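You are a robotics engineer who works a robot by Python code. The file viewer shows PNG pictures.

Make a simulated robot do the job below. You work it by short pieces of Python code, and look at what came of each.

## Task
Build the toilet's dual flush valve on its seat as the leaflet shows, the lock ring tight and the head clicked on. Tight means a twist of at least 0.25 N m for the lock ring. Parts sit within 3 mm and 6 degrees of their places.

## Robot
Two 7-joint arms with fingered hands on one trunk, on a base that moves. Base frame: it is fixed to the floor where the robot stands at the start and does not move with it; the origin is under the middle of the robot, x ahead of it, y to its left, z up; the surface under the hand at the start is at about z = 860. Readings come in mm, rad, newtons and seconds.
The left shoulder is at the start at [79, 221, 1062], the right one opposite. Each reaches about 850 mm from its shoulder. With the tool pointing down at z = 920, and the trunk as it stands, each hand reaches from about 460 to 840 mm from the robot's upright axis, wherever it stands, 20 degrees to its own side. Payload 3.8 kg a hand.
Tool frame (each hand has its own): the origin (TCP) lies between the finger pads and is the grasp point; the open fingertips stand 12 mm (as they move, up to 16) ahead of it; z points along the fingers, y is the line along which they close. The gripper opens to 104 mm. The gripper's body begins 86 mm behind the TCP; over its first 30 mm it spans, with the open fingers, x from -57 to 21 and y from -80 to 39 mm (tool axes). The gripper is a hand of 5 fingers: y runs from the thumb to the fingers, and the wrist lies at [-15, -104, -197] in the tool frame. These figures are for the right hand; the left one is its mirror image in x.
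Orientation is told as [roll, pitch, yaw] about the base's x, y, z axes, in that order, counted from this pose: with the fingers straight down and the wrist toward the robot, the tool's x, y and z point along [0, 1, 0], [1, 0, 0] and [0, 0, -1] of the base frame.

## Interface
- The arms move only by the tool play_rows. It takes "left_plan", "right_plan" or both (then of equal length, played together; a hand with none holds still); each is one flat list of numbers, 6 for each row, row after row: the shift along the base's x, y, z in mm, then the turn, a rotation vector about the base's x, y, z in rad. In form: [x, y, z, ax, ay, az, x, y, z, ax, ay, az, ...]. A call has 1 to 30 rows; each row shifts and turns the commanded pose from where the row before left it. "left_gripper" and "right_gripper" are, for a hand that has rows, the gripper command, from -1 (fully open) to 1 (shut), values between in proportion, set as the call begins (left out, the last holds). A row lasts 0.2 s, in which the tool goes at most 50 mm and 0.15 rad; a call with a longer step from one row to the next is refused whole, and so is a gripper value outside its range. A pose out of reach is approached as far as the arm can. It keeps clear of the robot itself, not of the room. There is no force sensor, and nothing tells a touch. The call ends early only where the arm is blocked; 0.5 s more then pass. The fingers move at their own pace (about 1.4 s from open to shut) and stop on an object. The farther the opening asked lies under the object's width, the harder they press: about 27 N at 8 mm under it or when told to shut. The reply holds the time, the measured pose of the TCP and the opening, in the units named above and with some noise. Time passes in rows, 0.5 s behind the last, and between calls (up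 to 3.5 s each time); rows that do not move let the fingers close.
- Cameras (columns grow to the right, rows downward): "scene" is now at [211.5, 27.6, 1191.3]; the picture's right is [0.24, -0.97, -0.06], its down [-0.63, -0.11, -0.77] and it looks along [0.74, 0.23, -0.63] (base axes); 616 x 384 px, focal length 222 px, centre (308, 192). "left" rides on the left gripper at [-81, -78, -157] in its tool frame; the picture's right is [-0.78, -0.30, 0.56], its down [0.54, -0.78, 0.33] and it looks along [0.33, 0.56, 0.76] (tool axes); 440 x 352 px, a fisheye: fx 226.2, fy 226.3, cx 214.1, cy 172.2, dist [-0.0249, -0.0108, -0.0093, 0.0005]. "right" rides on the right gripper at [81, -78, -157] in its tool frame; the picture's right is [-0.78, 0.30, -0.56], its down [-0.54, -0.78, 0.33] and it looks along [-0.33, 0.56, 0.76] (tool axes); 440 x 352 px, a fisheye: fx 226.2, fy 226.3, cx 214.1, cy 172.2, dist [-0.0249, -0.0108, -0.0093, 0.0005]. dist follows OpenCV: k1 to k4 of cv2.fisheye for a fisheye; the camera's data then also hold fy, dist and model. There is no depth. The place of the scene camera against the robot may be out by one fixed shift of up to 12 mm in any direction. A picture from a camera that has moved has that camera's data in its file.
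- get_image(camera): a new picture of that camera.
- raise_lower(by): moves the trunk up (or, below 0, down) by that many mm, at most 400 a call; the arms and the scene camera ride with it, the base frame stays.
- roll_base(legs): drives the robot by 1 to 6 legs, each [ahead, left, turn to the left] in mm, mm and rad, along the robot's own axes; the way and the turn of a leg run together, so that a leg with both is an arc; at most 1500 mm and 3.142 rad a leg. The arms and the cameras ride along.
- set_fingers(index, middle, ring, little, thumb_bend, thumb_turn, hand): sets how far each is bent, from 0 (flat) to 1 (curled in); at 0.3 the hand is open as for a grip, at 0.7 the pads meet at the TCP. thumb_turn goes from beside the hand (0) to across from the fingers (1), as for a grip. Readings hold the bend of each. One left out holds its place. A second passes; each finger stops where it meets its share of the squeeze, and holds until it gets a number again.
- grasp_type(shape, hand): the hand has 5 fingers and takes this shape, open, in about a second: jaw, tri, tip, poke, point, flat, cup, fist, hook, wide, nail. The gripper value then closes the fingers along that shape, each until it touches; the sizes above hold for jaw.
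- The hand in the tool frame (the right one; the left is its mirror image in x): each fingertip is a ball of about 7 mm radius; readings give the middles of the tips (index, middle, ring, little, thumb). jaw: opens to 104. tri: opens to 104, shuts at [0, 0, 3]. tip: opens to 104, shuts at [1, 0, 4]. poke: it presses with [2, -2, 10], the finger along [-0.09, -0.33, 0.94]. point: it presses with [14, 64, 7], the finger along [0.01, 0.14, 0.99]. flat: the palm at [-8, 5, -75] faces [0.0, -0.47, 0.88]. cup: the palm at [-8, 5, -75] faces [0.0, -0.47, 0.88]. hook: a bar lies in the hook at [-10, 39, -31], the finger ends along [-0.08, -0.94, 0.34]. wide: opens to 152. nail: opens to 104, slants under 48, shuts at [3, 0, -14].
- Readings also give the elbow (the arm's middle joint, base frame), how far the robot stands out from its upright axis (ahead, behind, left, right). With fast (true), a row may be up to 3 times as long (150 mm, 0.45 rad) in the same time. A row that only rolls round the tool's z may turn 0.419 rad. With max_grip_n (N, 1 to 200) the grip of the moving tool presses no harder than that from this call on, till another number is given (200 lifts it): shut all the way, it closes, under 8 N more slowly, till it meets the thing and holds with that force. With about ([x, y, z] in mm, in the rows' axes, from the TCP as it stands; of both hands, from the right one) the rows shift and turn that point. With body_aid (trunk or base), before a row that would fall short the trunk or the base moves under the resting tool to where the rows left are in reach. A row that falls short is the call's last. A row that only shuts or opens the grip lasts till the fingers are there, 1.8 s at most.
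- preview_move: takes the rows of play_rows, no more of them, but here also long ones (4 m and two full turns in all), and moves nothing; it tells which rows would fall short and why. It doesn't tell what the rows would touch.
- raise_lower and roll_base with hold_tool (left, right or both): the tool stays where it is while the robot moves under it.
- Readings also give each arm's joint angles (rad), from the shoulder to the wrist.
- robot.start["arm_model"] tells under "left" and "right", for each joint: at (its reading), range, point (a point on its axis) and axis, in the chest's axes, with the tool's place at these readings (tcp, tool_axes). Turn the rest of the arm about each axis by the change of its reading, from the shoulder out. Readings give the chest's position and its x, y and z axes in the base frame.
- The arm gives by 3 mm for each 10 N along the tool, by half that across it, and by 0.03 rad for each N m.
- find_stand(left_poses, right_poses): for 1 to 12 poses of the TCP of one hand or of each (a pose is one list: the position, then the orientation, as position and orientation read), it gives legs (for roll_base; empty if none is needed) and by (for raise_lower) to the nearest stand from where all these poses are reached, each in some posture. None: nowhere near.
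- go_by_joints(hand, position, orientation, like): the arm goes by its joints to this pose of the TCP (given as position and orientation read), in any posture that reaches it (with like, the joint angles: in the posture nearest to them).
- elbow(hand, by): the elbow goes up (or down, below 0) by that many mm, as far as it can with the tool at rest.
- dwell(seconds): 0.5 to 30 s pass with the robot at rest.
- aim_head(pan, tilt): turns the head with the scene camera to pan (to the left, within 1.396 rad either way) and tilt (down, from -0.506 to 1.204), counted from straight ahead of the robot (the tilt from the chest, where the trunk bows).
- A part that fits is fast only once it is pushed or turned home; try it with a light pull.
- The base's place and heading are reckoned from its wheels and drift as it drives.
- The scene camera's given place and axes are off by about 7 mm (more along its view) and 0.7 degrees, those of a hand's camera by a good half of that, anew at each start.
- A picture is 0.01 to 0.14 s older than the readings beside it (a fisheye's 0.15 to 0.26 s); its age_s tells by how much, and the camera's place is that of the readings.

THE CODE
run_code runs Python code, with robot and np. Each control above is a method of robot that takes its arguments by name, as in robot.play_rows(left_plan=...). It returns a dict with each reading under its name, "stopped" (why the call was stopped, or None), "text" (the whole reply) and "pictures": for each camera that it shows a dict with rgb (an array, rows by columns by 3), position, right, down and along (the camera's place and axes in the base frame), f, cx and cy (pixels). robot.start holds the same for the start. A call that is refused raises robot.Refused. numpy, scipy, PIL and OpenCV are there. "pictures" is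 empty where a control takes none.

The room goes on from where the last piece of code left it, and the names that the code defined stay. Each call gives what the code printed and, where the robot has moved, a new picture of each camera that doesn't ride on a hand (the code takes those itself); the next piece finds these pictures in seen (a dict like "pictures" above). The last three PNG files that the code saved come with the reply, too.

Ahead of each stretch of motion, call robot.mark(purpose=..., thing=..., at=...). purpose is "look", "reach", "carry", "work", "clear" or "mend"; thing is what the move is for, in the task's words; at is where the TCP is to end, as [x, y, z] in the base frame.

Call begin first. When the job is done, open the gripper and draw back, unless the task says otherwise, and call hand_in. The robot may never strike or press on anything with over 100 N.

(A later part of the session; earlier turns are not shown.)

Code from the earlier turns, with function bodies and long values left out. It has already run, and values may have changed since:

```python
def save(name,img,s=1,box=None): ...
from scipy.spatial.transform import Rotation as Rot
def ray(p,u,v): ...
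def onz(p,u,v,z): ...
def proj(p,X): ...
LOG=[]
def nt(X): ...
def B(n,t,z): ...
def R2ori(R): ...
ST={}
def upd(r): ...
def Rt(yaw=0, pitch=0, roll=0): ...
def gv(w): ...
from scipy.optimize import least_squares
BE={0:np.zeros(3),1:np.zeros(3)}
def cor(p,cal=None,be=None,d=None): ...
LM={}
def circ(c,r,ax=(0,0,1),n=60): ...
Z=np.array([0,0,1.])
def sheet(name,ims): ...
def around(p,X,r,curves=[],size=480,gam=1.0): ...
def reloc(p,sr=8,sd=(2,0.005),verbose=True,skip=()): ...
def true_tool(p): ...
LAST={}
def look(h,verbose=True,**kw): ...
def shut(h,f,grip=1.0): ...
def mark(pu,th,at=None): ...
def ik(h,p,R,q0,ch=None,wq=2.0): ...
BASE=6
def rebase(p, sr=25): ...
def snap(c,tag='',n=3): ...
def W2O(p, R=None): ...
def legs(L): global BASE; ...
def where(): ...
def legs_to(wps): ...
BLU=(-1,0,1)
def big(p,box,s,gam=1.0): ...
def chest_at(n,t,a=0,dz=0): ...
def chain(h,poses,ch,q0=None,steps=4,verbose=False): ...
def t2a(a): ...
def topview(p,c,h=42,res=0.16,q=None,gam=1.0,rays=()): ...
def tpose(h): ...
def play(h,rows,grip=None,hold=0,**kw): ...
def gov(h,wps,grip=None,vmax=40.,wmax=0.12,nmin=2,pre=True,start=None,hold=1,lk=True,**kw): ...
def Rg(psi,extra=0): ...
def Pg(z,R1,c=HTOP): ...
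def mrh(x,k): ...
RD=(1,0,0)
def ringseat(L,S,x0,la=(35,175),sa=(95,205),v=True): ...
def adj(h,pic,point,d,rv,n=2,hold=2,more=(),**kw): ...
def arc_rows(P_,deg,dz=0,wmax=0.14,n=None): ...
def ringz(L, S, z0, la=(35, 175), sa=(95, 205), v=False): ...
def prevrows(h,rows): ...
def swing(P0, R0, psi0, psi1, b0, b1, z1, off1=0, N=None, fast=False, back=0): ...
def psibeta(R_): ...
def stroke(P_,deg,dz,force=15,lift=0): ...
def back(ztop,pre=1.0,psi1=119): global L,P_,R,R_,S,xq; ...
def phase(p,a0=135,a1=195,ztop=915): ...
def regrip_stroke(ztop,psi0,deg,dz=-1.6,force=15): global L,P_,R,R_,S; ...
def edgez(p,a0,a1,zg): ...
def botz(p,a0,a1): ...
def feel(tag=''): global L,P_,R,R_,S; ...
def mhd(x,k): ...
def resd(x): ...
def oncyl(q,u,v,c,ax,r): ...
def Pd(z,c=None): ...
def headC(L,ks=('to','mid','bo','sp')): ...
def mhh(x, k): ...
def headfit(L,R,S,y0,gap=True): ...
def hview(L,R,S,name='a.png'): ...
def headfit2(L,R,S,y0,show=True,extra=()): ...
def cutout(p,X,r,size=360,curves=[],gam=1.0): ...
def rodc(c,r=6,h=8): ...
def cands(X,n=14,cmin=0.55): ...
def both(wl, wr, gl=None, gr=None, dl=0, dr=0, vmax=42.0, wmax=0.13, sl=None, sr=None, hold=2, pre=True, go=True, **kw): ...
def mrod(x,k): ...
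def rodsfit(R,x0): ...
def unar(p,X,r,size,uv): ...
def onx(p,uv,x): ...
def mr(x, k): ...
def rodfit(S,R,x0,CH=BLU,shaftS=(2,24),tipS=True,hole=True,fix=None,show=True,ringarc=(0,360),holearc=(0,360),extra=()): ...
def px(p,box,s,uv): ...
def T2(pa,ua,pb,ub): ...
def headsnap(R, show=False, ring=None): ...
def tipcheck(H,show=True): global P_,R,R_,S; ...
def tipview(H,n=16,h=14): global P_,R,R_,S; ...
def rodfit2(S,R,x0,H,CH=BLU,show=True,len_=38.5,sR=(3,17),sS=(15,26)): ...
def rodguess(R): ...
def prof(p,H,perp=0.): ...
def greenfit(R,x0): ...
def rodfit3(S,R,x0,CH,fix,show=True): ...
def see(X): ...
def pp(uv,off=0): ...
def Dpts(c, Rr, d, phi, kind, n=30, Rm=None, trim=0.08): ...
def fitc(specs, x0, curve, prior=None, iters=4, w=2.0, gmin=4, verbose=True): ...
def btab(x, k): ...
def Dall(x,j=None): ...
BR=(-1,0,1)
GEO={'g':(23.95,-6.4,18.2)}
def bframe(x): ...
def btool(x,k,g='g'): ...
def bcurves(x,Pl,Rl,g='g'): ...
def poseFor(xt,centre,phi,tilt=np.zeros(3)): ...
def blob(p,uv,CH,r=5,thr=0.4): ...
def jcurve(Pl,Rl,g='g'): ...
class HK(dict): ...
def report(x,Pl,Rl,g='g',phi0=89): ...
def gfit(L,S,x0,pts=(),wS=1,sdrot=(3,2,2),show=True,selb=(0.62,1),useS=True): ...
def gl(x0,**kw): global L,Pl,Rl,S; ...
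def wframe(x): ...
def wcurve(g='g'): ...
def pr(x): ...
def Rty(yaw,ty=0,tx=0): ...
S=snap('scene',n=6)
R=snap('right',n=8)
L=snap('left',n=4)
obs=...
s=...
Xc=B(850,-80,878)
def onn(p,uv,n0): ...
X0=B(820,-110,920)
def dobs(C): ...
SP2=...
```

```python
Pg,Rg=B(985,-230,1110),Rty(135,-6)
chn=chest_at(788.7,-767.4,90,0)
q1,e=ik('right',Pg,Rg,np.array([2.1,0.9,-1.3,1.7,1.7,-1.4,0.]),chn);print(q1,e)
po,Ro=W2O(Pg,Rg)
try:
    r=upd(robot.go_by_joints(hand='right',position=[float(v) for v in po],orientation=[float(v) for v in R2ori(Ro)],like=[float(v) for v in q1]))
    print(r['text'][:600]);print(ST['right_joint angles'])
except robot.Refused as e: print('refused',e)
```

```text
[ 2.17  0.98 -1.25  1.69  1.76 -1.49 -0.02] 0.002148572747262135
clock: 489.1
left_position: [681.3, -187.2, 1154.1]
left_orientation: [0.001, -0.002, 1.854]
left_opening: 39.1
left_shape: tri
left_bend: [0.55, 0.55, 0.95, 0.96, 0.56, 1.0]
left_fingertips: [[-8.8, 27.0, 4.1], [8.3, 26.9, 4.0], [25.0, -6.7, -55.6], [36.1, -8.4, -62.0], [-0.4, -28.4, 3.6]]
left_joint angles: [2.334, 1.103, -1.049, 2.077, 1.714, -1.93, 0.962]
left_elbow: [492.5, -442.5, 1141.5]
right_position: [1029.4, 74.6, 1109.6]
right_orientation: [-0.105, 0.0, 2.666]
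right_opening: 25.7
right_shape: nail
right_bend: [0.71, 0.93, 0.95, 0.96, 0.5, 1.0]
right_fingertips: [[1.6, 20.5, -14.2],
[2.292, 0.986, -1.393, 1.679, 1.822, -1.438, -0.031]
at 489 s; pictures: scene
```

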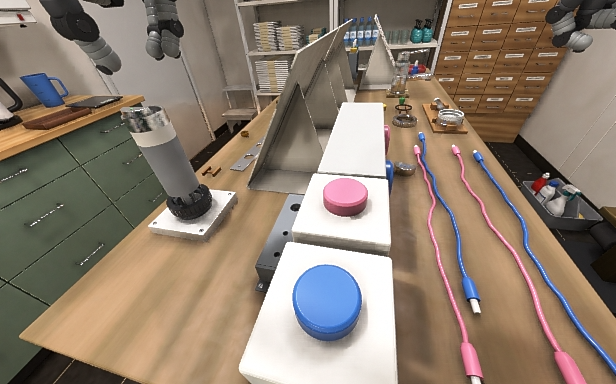

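```python
upd(robot.grasp_type(shape='tip',hand='right'))
RB=Rty(163,-6,-2.5)
ub=B(np.cos(np.radians(73)),np.sin(np.radians(73)),0)
hov=B(856,-76,901)-2.2*ub
gov('right',[(B(905,-135,985),Rty(155,-6,-2)),(hov+B(6,-2,18),RB),(hov,RB)],grip=gv(60),vmax=34,hold=4,lk=False,start=tpose('right'),max_grip_n=20)
R=snap('right',n=12);R['d']=None;LAST['right']=R;S=snap('scene',n=6);P_,R_=true_tool(R);print(nt(P_-hov),ST['right_fingertips'])
T=np.array(ST['right_fingertips']);q=cor(R)
sheet('a.png',[around(R,B(856,-80,885),55,[circ(P_+R_@t,7,P_+R_@t-q['position']) for t in T[[0,4]]],size=860,gam=0.7),topview(R,B(856,-80,878),45,0.11,gam=0.7,rays=(0,90,180,270))])
save('b.png',R['rgb'],2)
```

```text
right open 60.0 q [1.805, 0.435, -1.386, 0.993, 1.864, -1.133, -0.819] t 494.5
[ 0.41 -0.01  0.14] [[0.2, 37.9, 4.2], [-8.5, -4.0, -47.9], [-24.8, -7.2, -56.1], [-35.8, -7.8, -62.4], [0.0, -37.8, 2.8]]
at 495 s; pictures: scene, a.png, b.png
```

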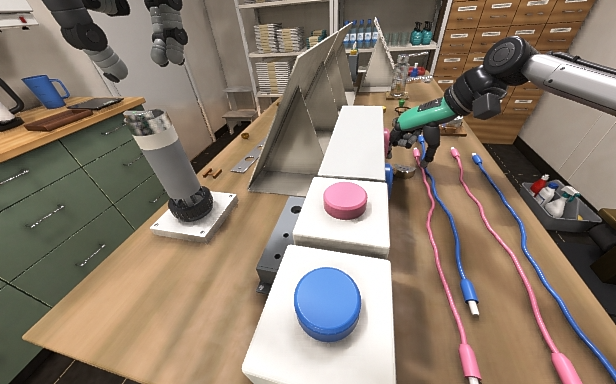

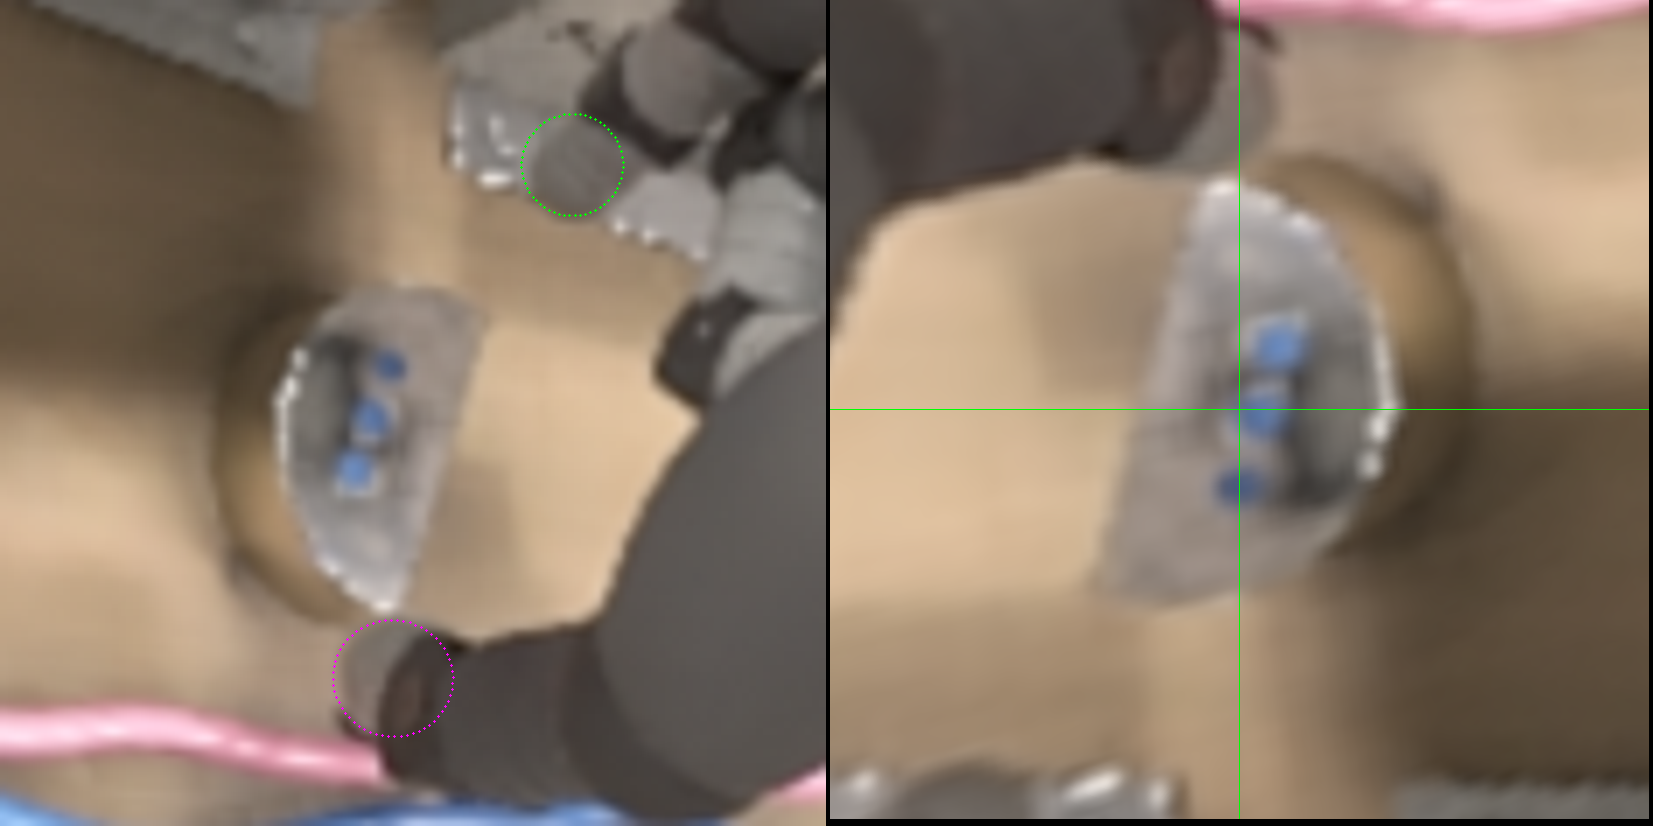

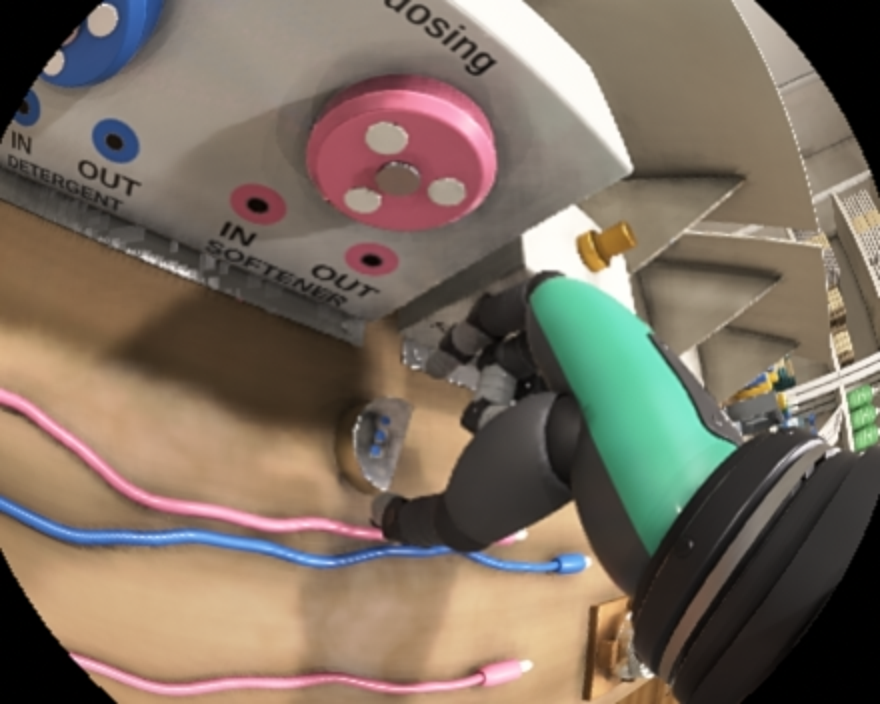

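```python
def bluefit(R,x0,selt=(0,1),selb=(0.35,0.9)):
    sp=[(R,('t','arc',None),dict(sign=-1,ch=BR,sel=selt)),(R,('t','flat',None),dict(sign=-1,ch=BR)),(R,('b','arc',None),dict(sel=selb,sign=1))]
    return fitc(sp,x0,btab,prior=lambda x:np.r_[(x[5]-x[6]-18.2)*3,(x[3]-23.95)*6,(x[5]-878.2)*0.5],w=3)
xc=bluefit(R,[857.5,-73,76,23.95,3,878.2,860])
sheet('a.png',[around(R,B(856,-80,875),40,Dall(xc),size=860,gam=0.7)])
ub=B(np.cos(np.radians(xc[2])),np.sin(np.radians(xc[2])),0);vb=np.cross(Z,ub);cb=B(xc[0],xc[1],xc[5])
DOTS=[]
for uv in ((390,365),(371,418),(355,470)):
    X=onz(cor(R),*blob(R,unar(R,B(856,-80,885),55,860,uv),BLU,r=3),xc[5])-cb;DOTS.append([X@ub,X@vb])
DOTS=np.array(DOTS);print(DOTS)
```

```text
fit [858.2  -72.88  74.62  23.92   3.43 877.96 859.68] r:('t', 'arc', None)(26,+0.06,0.13) r:('t', 'flat', None)(30,-0.01,0.09) r:('b', 'arc', None)(11,-0.00,0.12)
[[-9.83  8.32]
 [-9.84  0.2 ]
 [-9.83 -7.54]]
at 495 s; pictures: a.png
```

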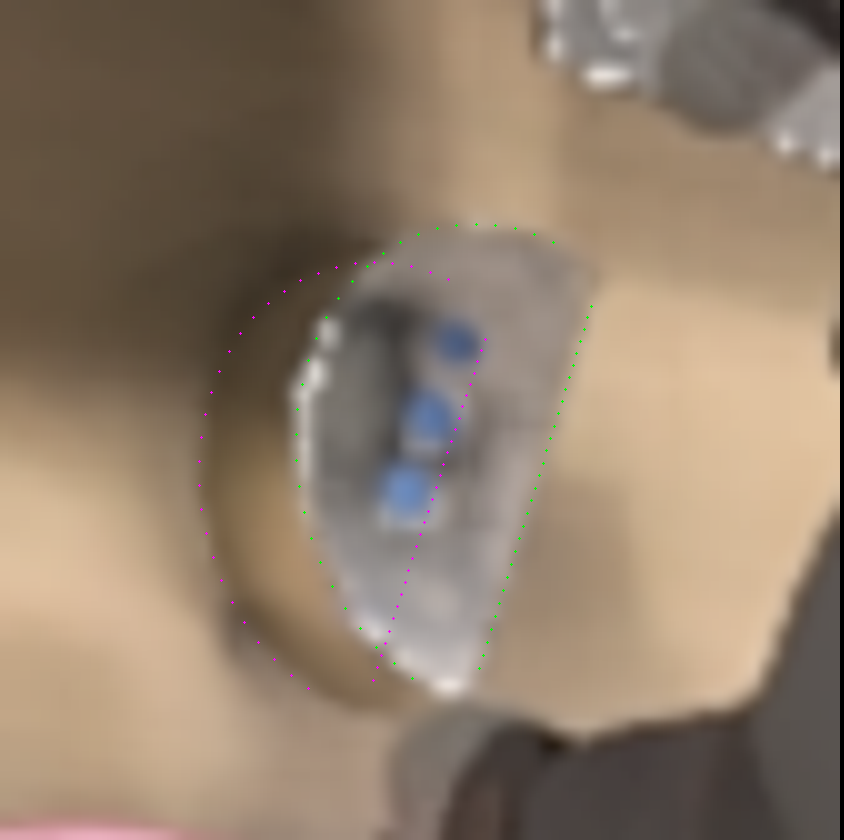

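```python
GEO['b']=(23.95,3.4,18.2)
RB=Rty(xc[2]+90,-6,-1.8);PINB=np.array([0.1,0,3.5])
tgt=cb-2.0*ub-3.2*Z-RB@PINB
gov('right',[(tgt+B(0,0,13),RB),(tgt,RB)],vmax=9,hold=4,lk=False,start=true_tool(R),grip=gv(58))
R=snap('right',n=12);R['d']=None;LAST['right']=R;P_,R_=true_tool(R);print(nt(P_-tgt),ST['right_fingertips'],ST['right_opening'])
xc=bluefit(R,xc,selt=(0.1,0.85));ub=B(np.cos(np.radians(xc[2])),np.sin(np.radians(xc[2])),0);vb=np.cross(Z,ub);cb=B(xc[0],xc[1],xc[5])
T=np.array(ST['right_fingertips']);q=cor(R)
for t in T[[0,4]]:
    X=P_+R_@t-cb;print('tip u,v,z',round(X@ub,1),round(X@vb,1),round(X[2],1))
sheet('a.png',[around(R,B(856,-78,875),55,[circ(P_+R_@t,7,P_+R_@t-q['position']) for t in T[[0,4]]]+Dall(xc),size=860,gam=0.7)])
```

```text
right open 58.9 q [1.77, 0.414, -1.382, 0.956, 1.855, -1.134, -0.88] t 496.4
[-1.22 -0.74  0.86] [[0.5, 35.8, 4.4], [-8.5, -4.0, -47.9], [-24.8, -7.2, -56.1], [-35.8, -7.8, -62.4], [-0.3, -37.0, 2.6]] 58.9
 fit [857.95 -72.72  74.45  23.94   3.34 878.56 860.13] r:('t', 'arc', None)(17,+0.01,0.13) r:('t', 'flat', None)(30,+0.00,0.00) r:('b', 'arc', None)(12,-0.10,0.21)
tip u,v,z -3.5 36.5 -2.8
tip u,v,z -2.7 -36.3 -3.1
at 496 s; pictures: scene, a.png
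```

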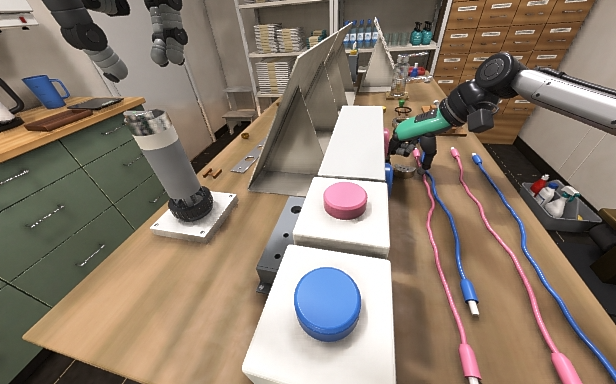

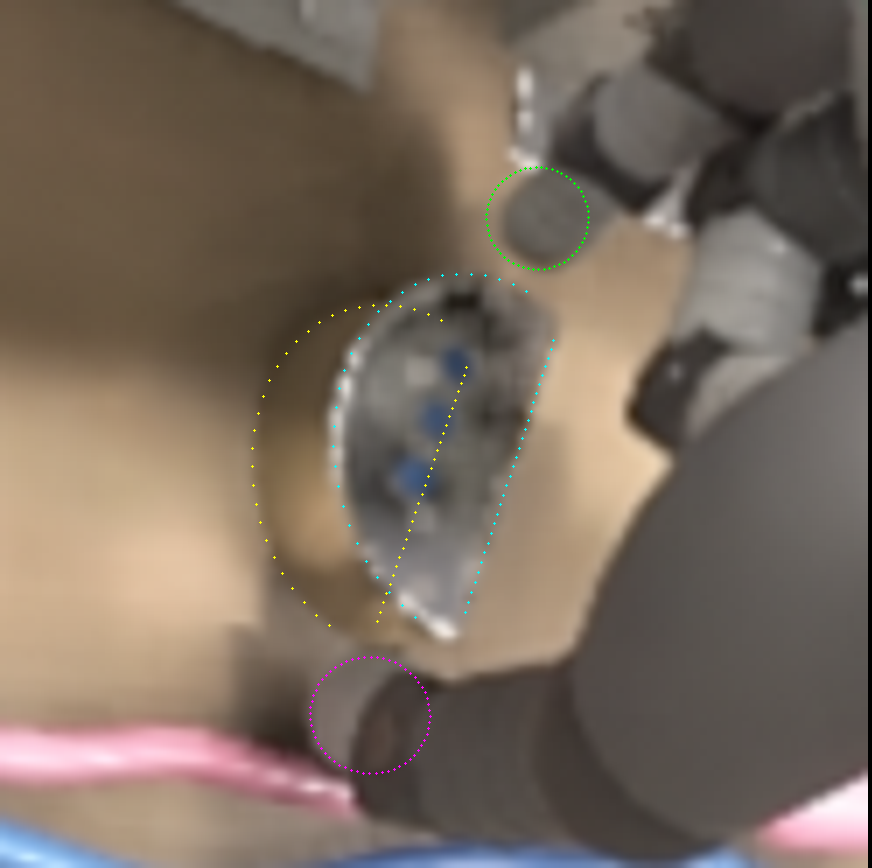

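```python
play('right',[np.r_[ub*1.0+B(0,0,-0.9),0,0,0]],hold=1)
shut('right',10)
play('right',[np.zeros(6)]*2)
R0_=snap('right',n=8);R0_['d']=None;print(ST['right_fingertips'],ST['right_opening'])
P_,R_=true_tool(R0_);u_,v_=proj(cor(R0_),P_)[0];BOXB=(int(u_)-46,int(v_)-46,int(u_)+36,int(v_)+46)
sheet('a.png',[big(R,BOXB,8,0.7),big(R0_,BOXB,8,0.7)])
```

```text
open 41.7 [[0.0, 27.4, 3.9], [-7.7, -3.8, -52.2], [-25.0, -6.5, -60.1], [-37.1, -7.0, -66.6], [-0.1, -29.7, 2.7]] [0.54, 0.97, 0.98, 1.0, 0.53, 1.0]
[[0.0, 27.4, 3.9], [-8.3, -4.0, -57.0], [-24.7, -5.4, -63.9], [-36.4, -7.2, -68.9], [-0.1, -29.7, 2.7]] 41.7
at 499 s; pictures: scene, a.png
```

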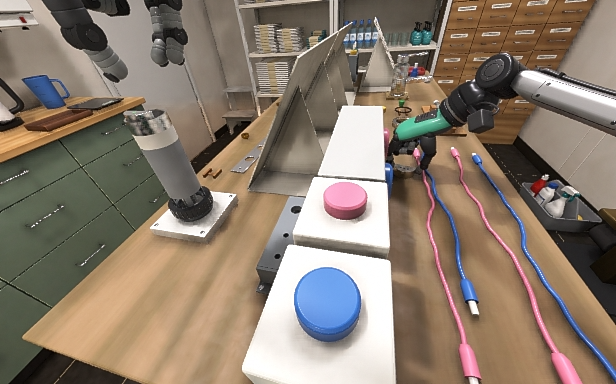

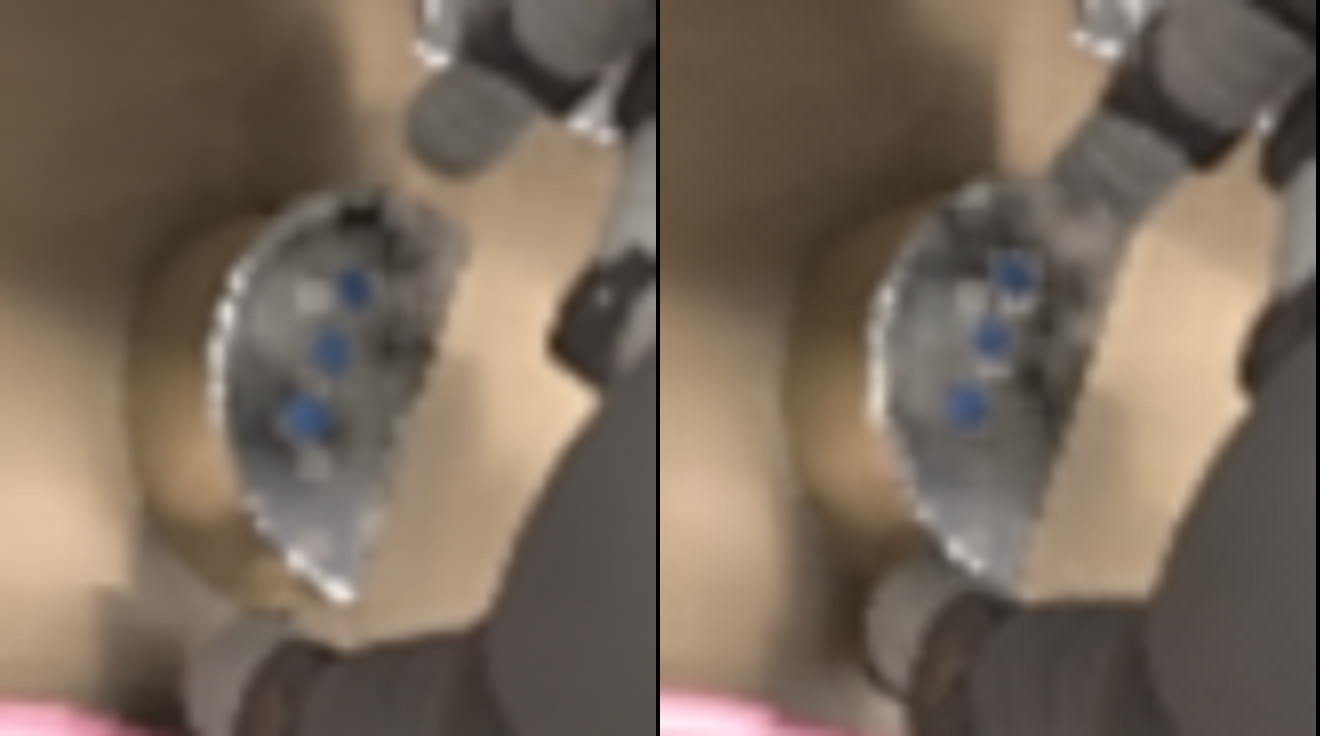

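```python
mark('carry','large button (blue dot)',B(441,-285,1086))
play('right',[np.r_[B(dn,0,z),0,0,0] for dn,z in ((0,4),(0.5,9),(2,12))],hold=3)
R=snap('right',n=12);R['d']=None;LAST['right']=R;P_,R_=true_tool(R);print(nt(P_),ST['right_fingertips'],ST['right_opening'])
S=snap('scene',n=6)
sheet('a.png',[big(R0_,BOXB,8,0.7),big(R,BOXB,8,0.7)])
sheet('b.png',[around(S,P_,60,size=700,gam=0.7)])
```

```text
[860.61 -74.   902.62] [[0.0, 27.4, 3.9], [-8.5, -2.1, -59.5], [-25.0, -4.3, -66.0], [-37.0, -5.2, -70.8], [-0.1, -30.9, 3.1]] 40.9
at 501 s; pictures: scene, a.png, b.png
```

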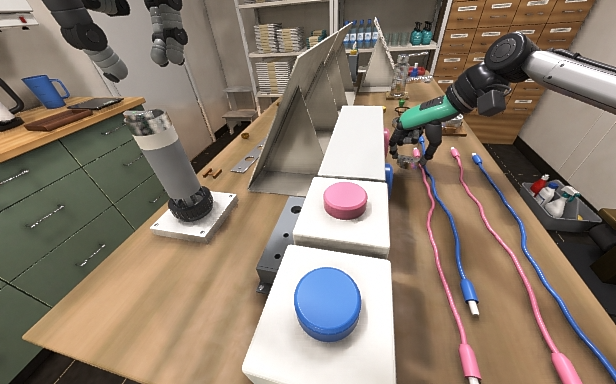

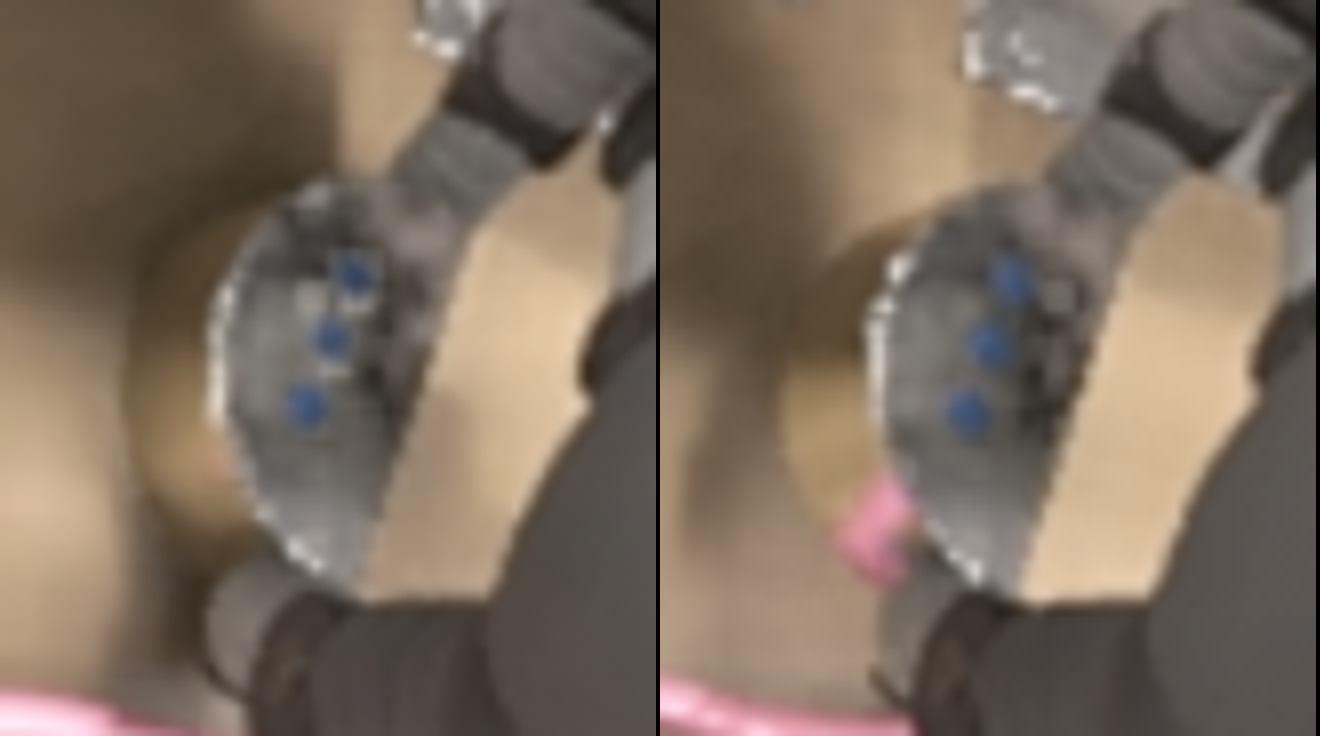

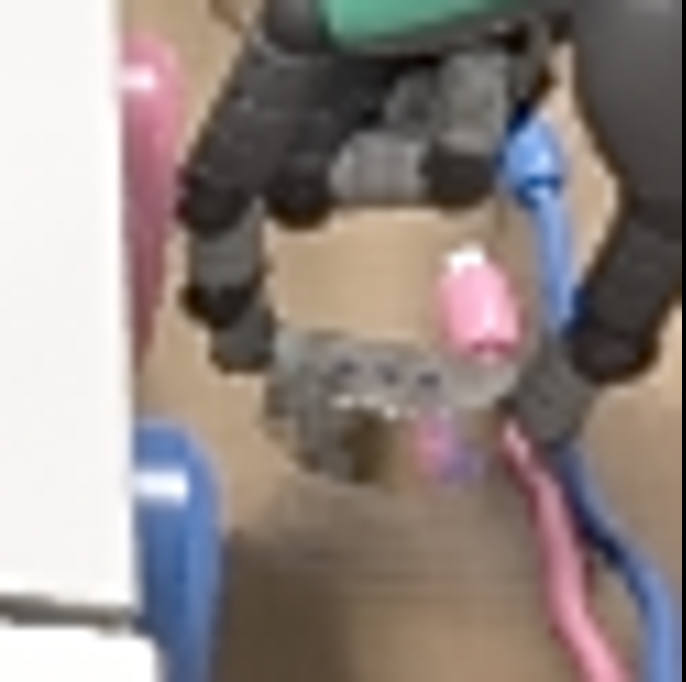

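```python
Rprev=R
wps=[(B(885,-100,945),Rty(160,-6,-1.8)),(B(915,-200,1050),Rty(128,-6,-1.8)),(B(890,-275,1135),Rty(89,-6,-1.8))]
chain('right',wps,chn,verbose=True)
gov('right',wps,vmax=36,wmax=0.11,hold=1,lk=False,start=true_tool(R))
R=snap('right',n=8);R['d']=None;LAST['right']=R;P_,R_=true_tool(R);print(nt(P_),ST['right_fingertips'],ST['right_opening'],ST['stands out'])
sheet('a.png',[big(Rprev,BOXB,8,0.7),big(R,BOXB,8,0.7)])
```

```text
[ 885. -100.  945.] (np.float64(0.0), np.float64(0.82), 6) [ 1.86  0.57 -1.36  1.17  1.83 -1.19 -0.69] elb [1143. -425. 1069.]
[ 915. -200. 1050.] (np.float64(0.0), np.float64(0.7), 6) [ 2.12  0.87 -1.38  1.77  1.57 -1.31  0.26] elb [1214. -485. 1121.]
[ 890. -275. 1135.] (np.float64(0.0), np.float64(0.23), 6) [ 2.43  0.67 -1.41  1.82  1.5  -1.78  1.1 ] elb [1168. -484. 1198.]
right open 40.9 q [2.489, 0.674, -1.475, 1.827, 1.539, -1.735, 1.101] t 504.0
[ 888.85 -274.1  1133.34] [[0.0, 27.4, 3.9], [-8.5, -2.1, -59.5], [-25.0, -4.3, -66.0], [-37.0, -5.2, -70.8], [-0.5, -30.2, 3.4]] 40.9 [544.0, 381.0, 545.0, 446.0]
at 504 s; pictures: scene, a.png
```

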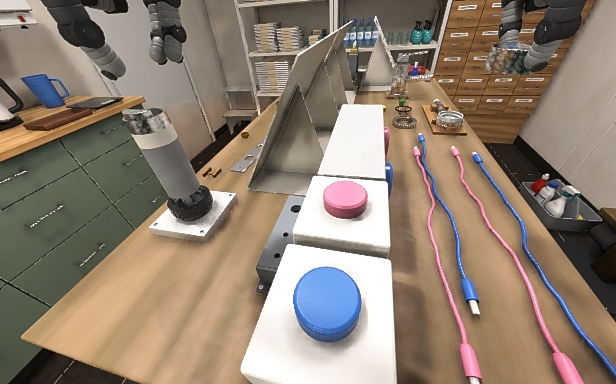

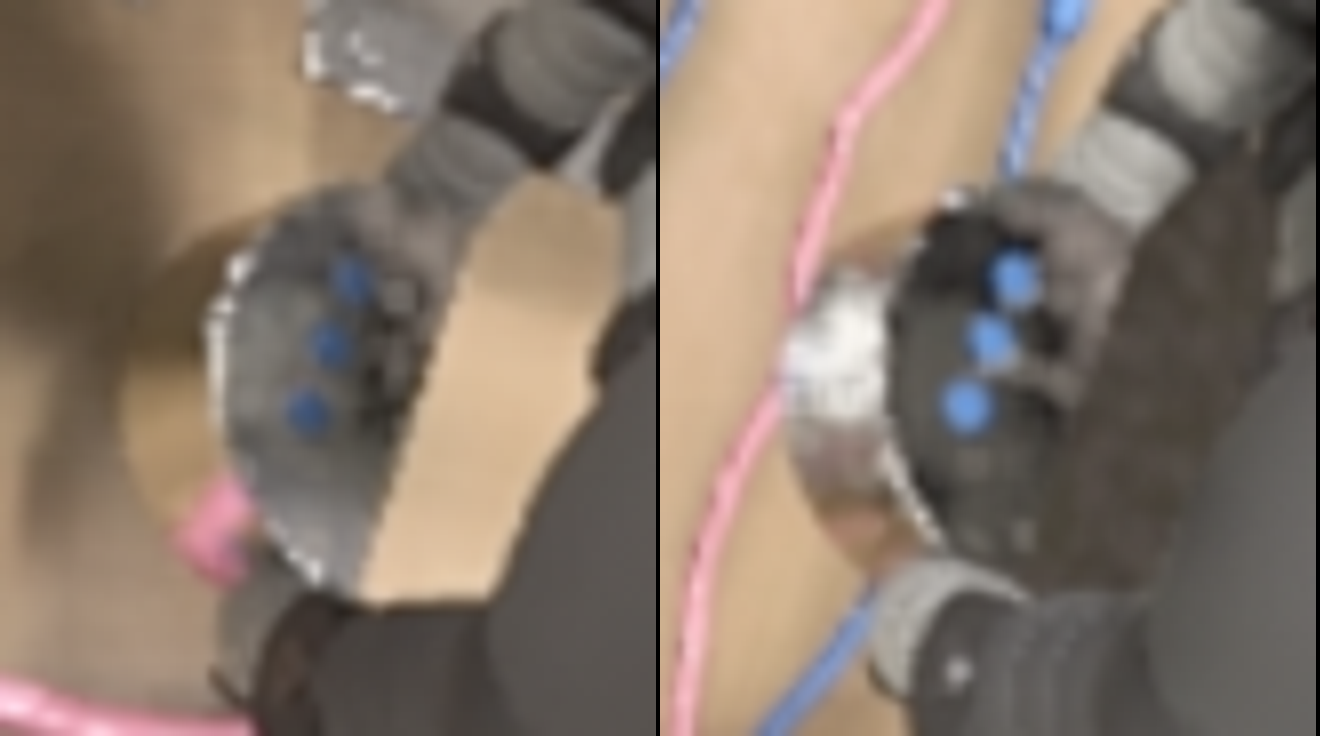

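```python
chf=chest_at(-90,-255,0,0)
print(ik('right',B(441,-285,1086),Rty(-1,-6,-1.8),np.array(ST['right_joint angles']),chf))
LG=legs_to([(110,-850,47),(-90,-255,0)]);print(np.array(LG))
Rprev=R
legs(LG);print(ST['stopped'],ST['right_opening'])
upd(robot.aim_head(pan=-0.1,tilt=0.42))
S=snap('scene',n=6);R=snap('right',n=8)
rebase(S,25);where();reloc(S);reloc(R);LAST['right']=R;P_,R_=true_tool(R);print(nt(P_))
sheet('a.png',[big(Rprev,BOXB,8,0.7),big(R,BOXB,8,0.7)]);save('b.png',R['rgb'],2)
```

```text
(array([ 2.4 ,  0.45, -1.55,  1.7 ,  1.44, -1.65,  1.2 ]), np.float64(0.005818392324674008))
[[-333.56  615.26   -0.75]
 [  55.38  643.29   -0.82]]
base [ -95.03 -259.99] -1.2
None 40.8
base 19 [-18.86  14.54] 32.70076324812621 22 0.0501131942309172
base [ -99.   -258.53] 0.1
reloc 435 scene 22 / 22 med 0.05 d ntz [0.27 0.29 0.24] mrad [-0.47  0.73 -0.23]
reloc 436 right 15 / 15 med 0.06 d ntz [-0.13 -1.24  0.07] mrad [1.41 2.34 0.73]
[ 393.6  -360.04 1134.3 ]
at 514 s; pictures: scene, a.png, b.png
```

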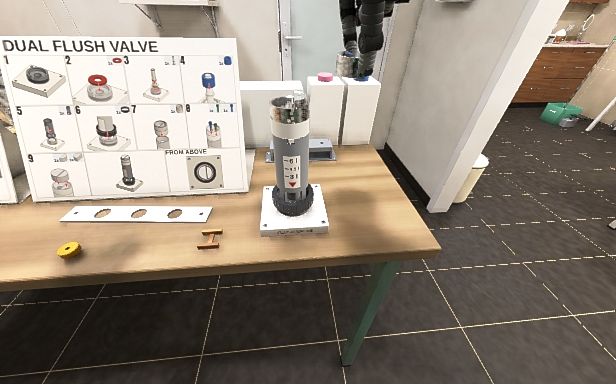

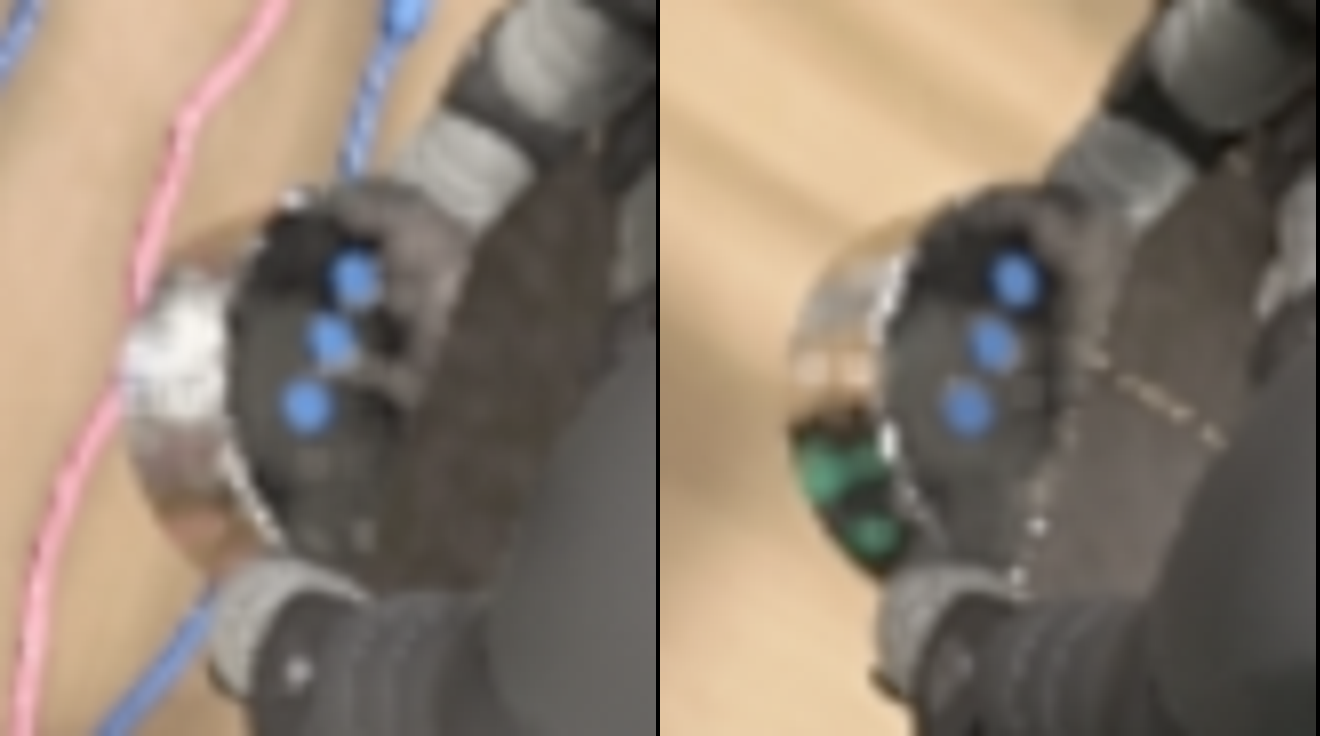

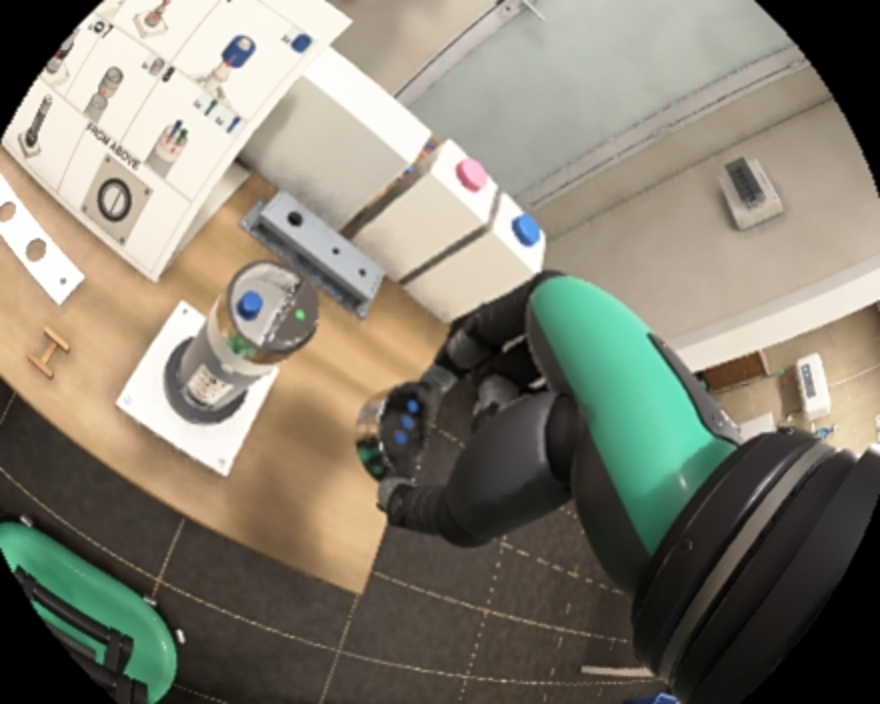

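```python
R=look('right');S=snap('scene');reloc(S)
print(BOXB,GEO,DOTS)
Pr,Rr_=true_tool(R)
sheet('a.png',[big(R,(0,0,440,352),2,0.8)])
sheet('b.png',[around(R,Pr+Rr_@np.array([0,0,8]),45,size=800,gam=0.7),around(S,B(425,-320,1100),80,size=800,gam=0.7)])
print(ST)
```

```text
reloc 437 right 15 / 15 med 0.06 d ntz [-0.22 -1.19  0.08] mrad [1.31 2.22 0.57]
  true right [ 393.5  -360.02 1134.33] rpy [-5.66 -1.89 -0.71]
reloc 438 scene 22 / 22 med 0.05 d ntz [0.26 0.3  0.24] mrad [-0.47  0.74 -0.24]
(162, 168, 244, 260) {'g': (23.95, -6.4, 18.2), 'b': (23.95, 3.4, 18.2)} [[-9.83  8.32]
 [-9.84  0.2 ]
 [-9.83 -7.54]]
{'stopped': None, 'clock': 513.5, 'left_position': [326.8, 33.6, 1155.1], 'left_orientation': [0.002, -0.004, 0.264], 'left_opening': 39.1, 'left_shape': 'tri', 'left_bend': [0.55, 0.55, 0.95, 0.96, 0.56, 1.0], 'left_fingertips': [[-8.8, 27.0, 4.1], [8.3, 26.9, 4.0], [25.0, -6.7, -55.6], [36.1, -8.4, -62.0], [-0.4, -28.4, 3.6]], 'left_joint angles': [2.325, 1.108, -1.052, 2.084, 1.712, -1.925, 0.963], 'left_elbow': [77.1, 222.9, 1140.1], 'right_position': [510.0, -240.7, 1134.4], 'right_orientation': [-0.101, -0.034, 0.277], 'right_opening': 40.8, 'right_shape': 'tip', 'right_bend': [0.54, 1.0, 1.0, 1.0, 0.53, 1.0], 'right_fingertips': [[0.0, 27.4, 3.9], [-8.5, -2.1, -59.5], [-25.0, -4.3, -66.0], [-37.0, -5.2, -70.8], [-0.5, -30.2, 3.4]], 'right_joint angles': [2.489, 0.674, -1.475, 1.826, 1.539, -1.735, 1.098], 'right_elbow': [380.3, -572.3, 1205.8], 'trunk travel left (down, up)': [-142.0, 314.0], 'robot x, y, heading': [10.4, -284.4, 0.291], 'stands out': [543.0, 356.0, 545.0, 446.0], 'chest position': [49.9, -274.5, 1062.6], 'chest axes': [[0.9263, 0.2772, -0.2552], [-0.2867, 0.958, 0.0], [0.2445, 0.0732, 0.9669]], 'head pan, tilt': [-0.098, 0.421], "right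 joints allow a turn about the tool's z of": [1.571, -2.269], "left joints allow a turn about the tool's z of": [2.094, -0.698], 'cut short': 'leg 1'}
at 514 s; pictures: a.png, b.png
```

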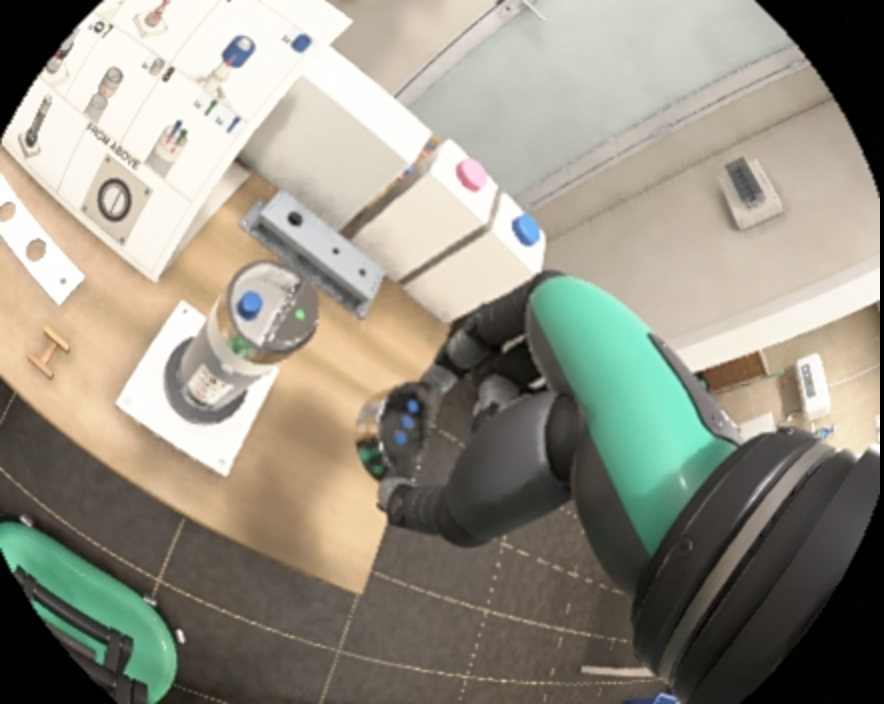

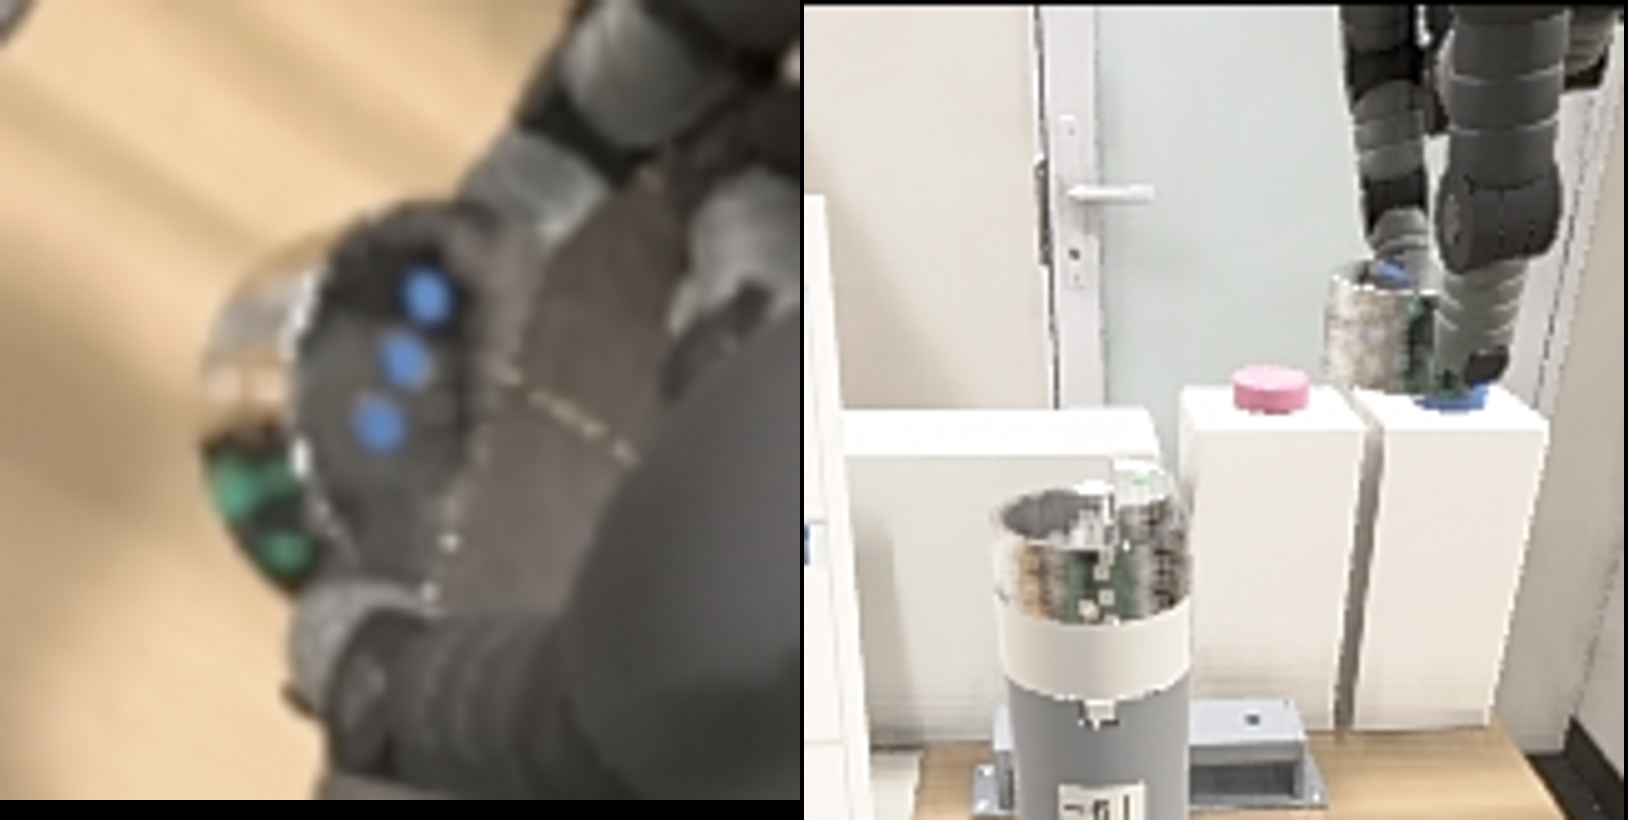

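```python
Pr,Rr_=true_tool(R)
# world pose guess -> tool pose
u=B(0,-1,0);W=np.c_[u,np.cross(Z,u),Z];Mt=Rr_.T@W
def x_from(c,M):
    def r(a): return Rot.from_matrix(bframe(np.r_[0,0,0,a])[1]@M.T).as_rotvec()
    best=min((least_squares(r,[y0,0,0]) for y0 in (-90,0,90,180)),key=lambda s:s.cost)
    return np.r_[c,best.x]
mid=np.array([0,-1.4,3.5]);c0=mid+2*Mt[:,0]+3.7*Mt[:,2]
xb0=x_from(c0,Mt);print(xb0)
def dots_t(x):
    c,M=bframe(x);return c+np.array([[-9.83,8.0,0],[-9.83,0,0],[-9.83,-8.0,0]])@M.T
cv=bcurves(xb0,Pr,Rr_,'b')+[circ(Pr+Rr_@d,2,Z) for d in dots_t(xb0)]
sheet('a.png',[around(R,Pr+Rr_@np.array([0,0,8]),38,cv,size=800,gam=0.7),around(S,Pr+Rr_@np.array([0,0,8]),38,cv,size=800,gam=0.7)])
```

```text
[-2.35 -1.25  0.02 89.19  1.9   5.66]
at 514 s; pictures: a.png
```

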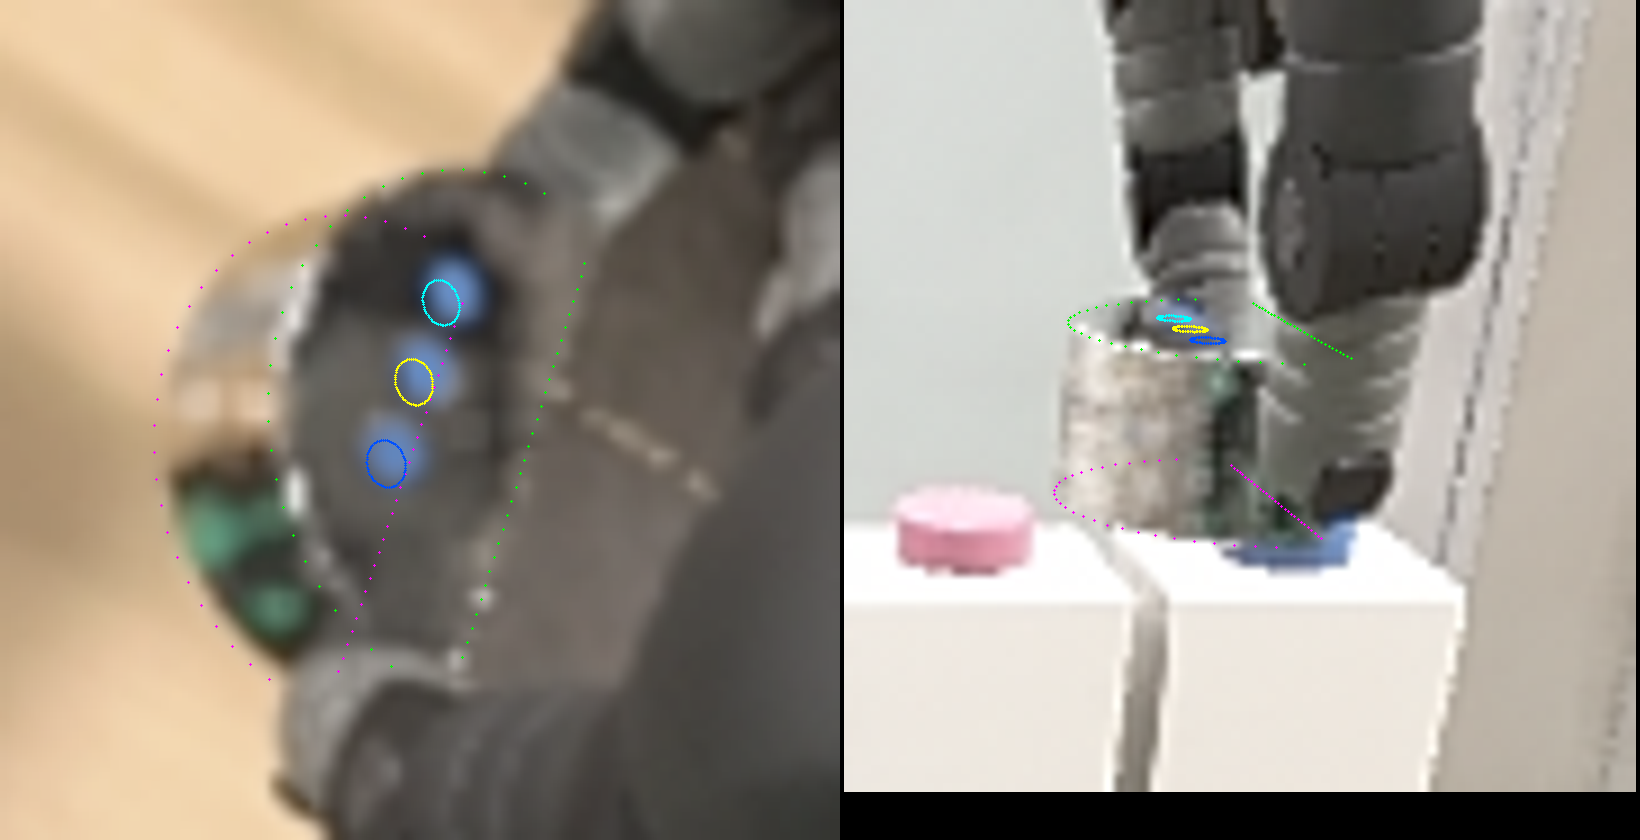

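```python
qR=cor(R);qS=HK(cor(S))
def fb(x,k):
    o=x[6:9] if k[-1]=='S' else np.zeros(3)
    Pn,D,T=btool(x,k,'b');return Pr+Pn@Rr_.T+o,D@Rr_.T,T@Rr_.T
du=[blob(R,proj(qR,Pr+Rr_@d)[0]+[1,-1],BLU,r=4) for d in dots_t(xb0)];print(du)
xs=xb0.copy();xs[0]-=1
cvs=[Pr+btool(xs,(z,'arc'),'b')[0][[0,5,10,15,20,25]]@Rr_.T for z in 'tb']
print(proj(qR,cvs[0]))
sp=[(R,('b','arc','R'),dict(sel=(0.2,0.75),sign=1,ch=RD)),(R,('t','arc','R'),dict(sel=(0.7,0.95),sign=1,ch=RD)),(R,('t','flat','R'),dict(sign=0))]
```

```text
[array([205.88, 202.61]), array([203.04, 210.54]), array([200.07, 218.84])]
[[215.82 193.37]
 [205.69 191.1 ]
 [196.14 195.19]
 [189.74 205.31]
 [188.63 219.15]
 [193.43 232.72]]
at 514 s; pictures: none, as the robot has not moved
```

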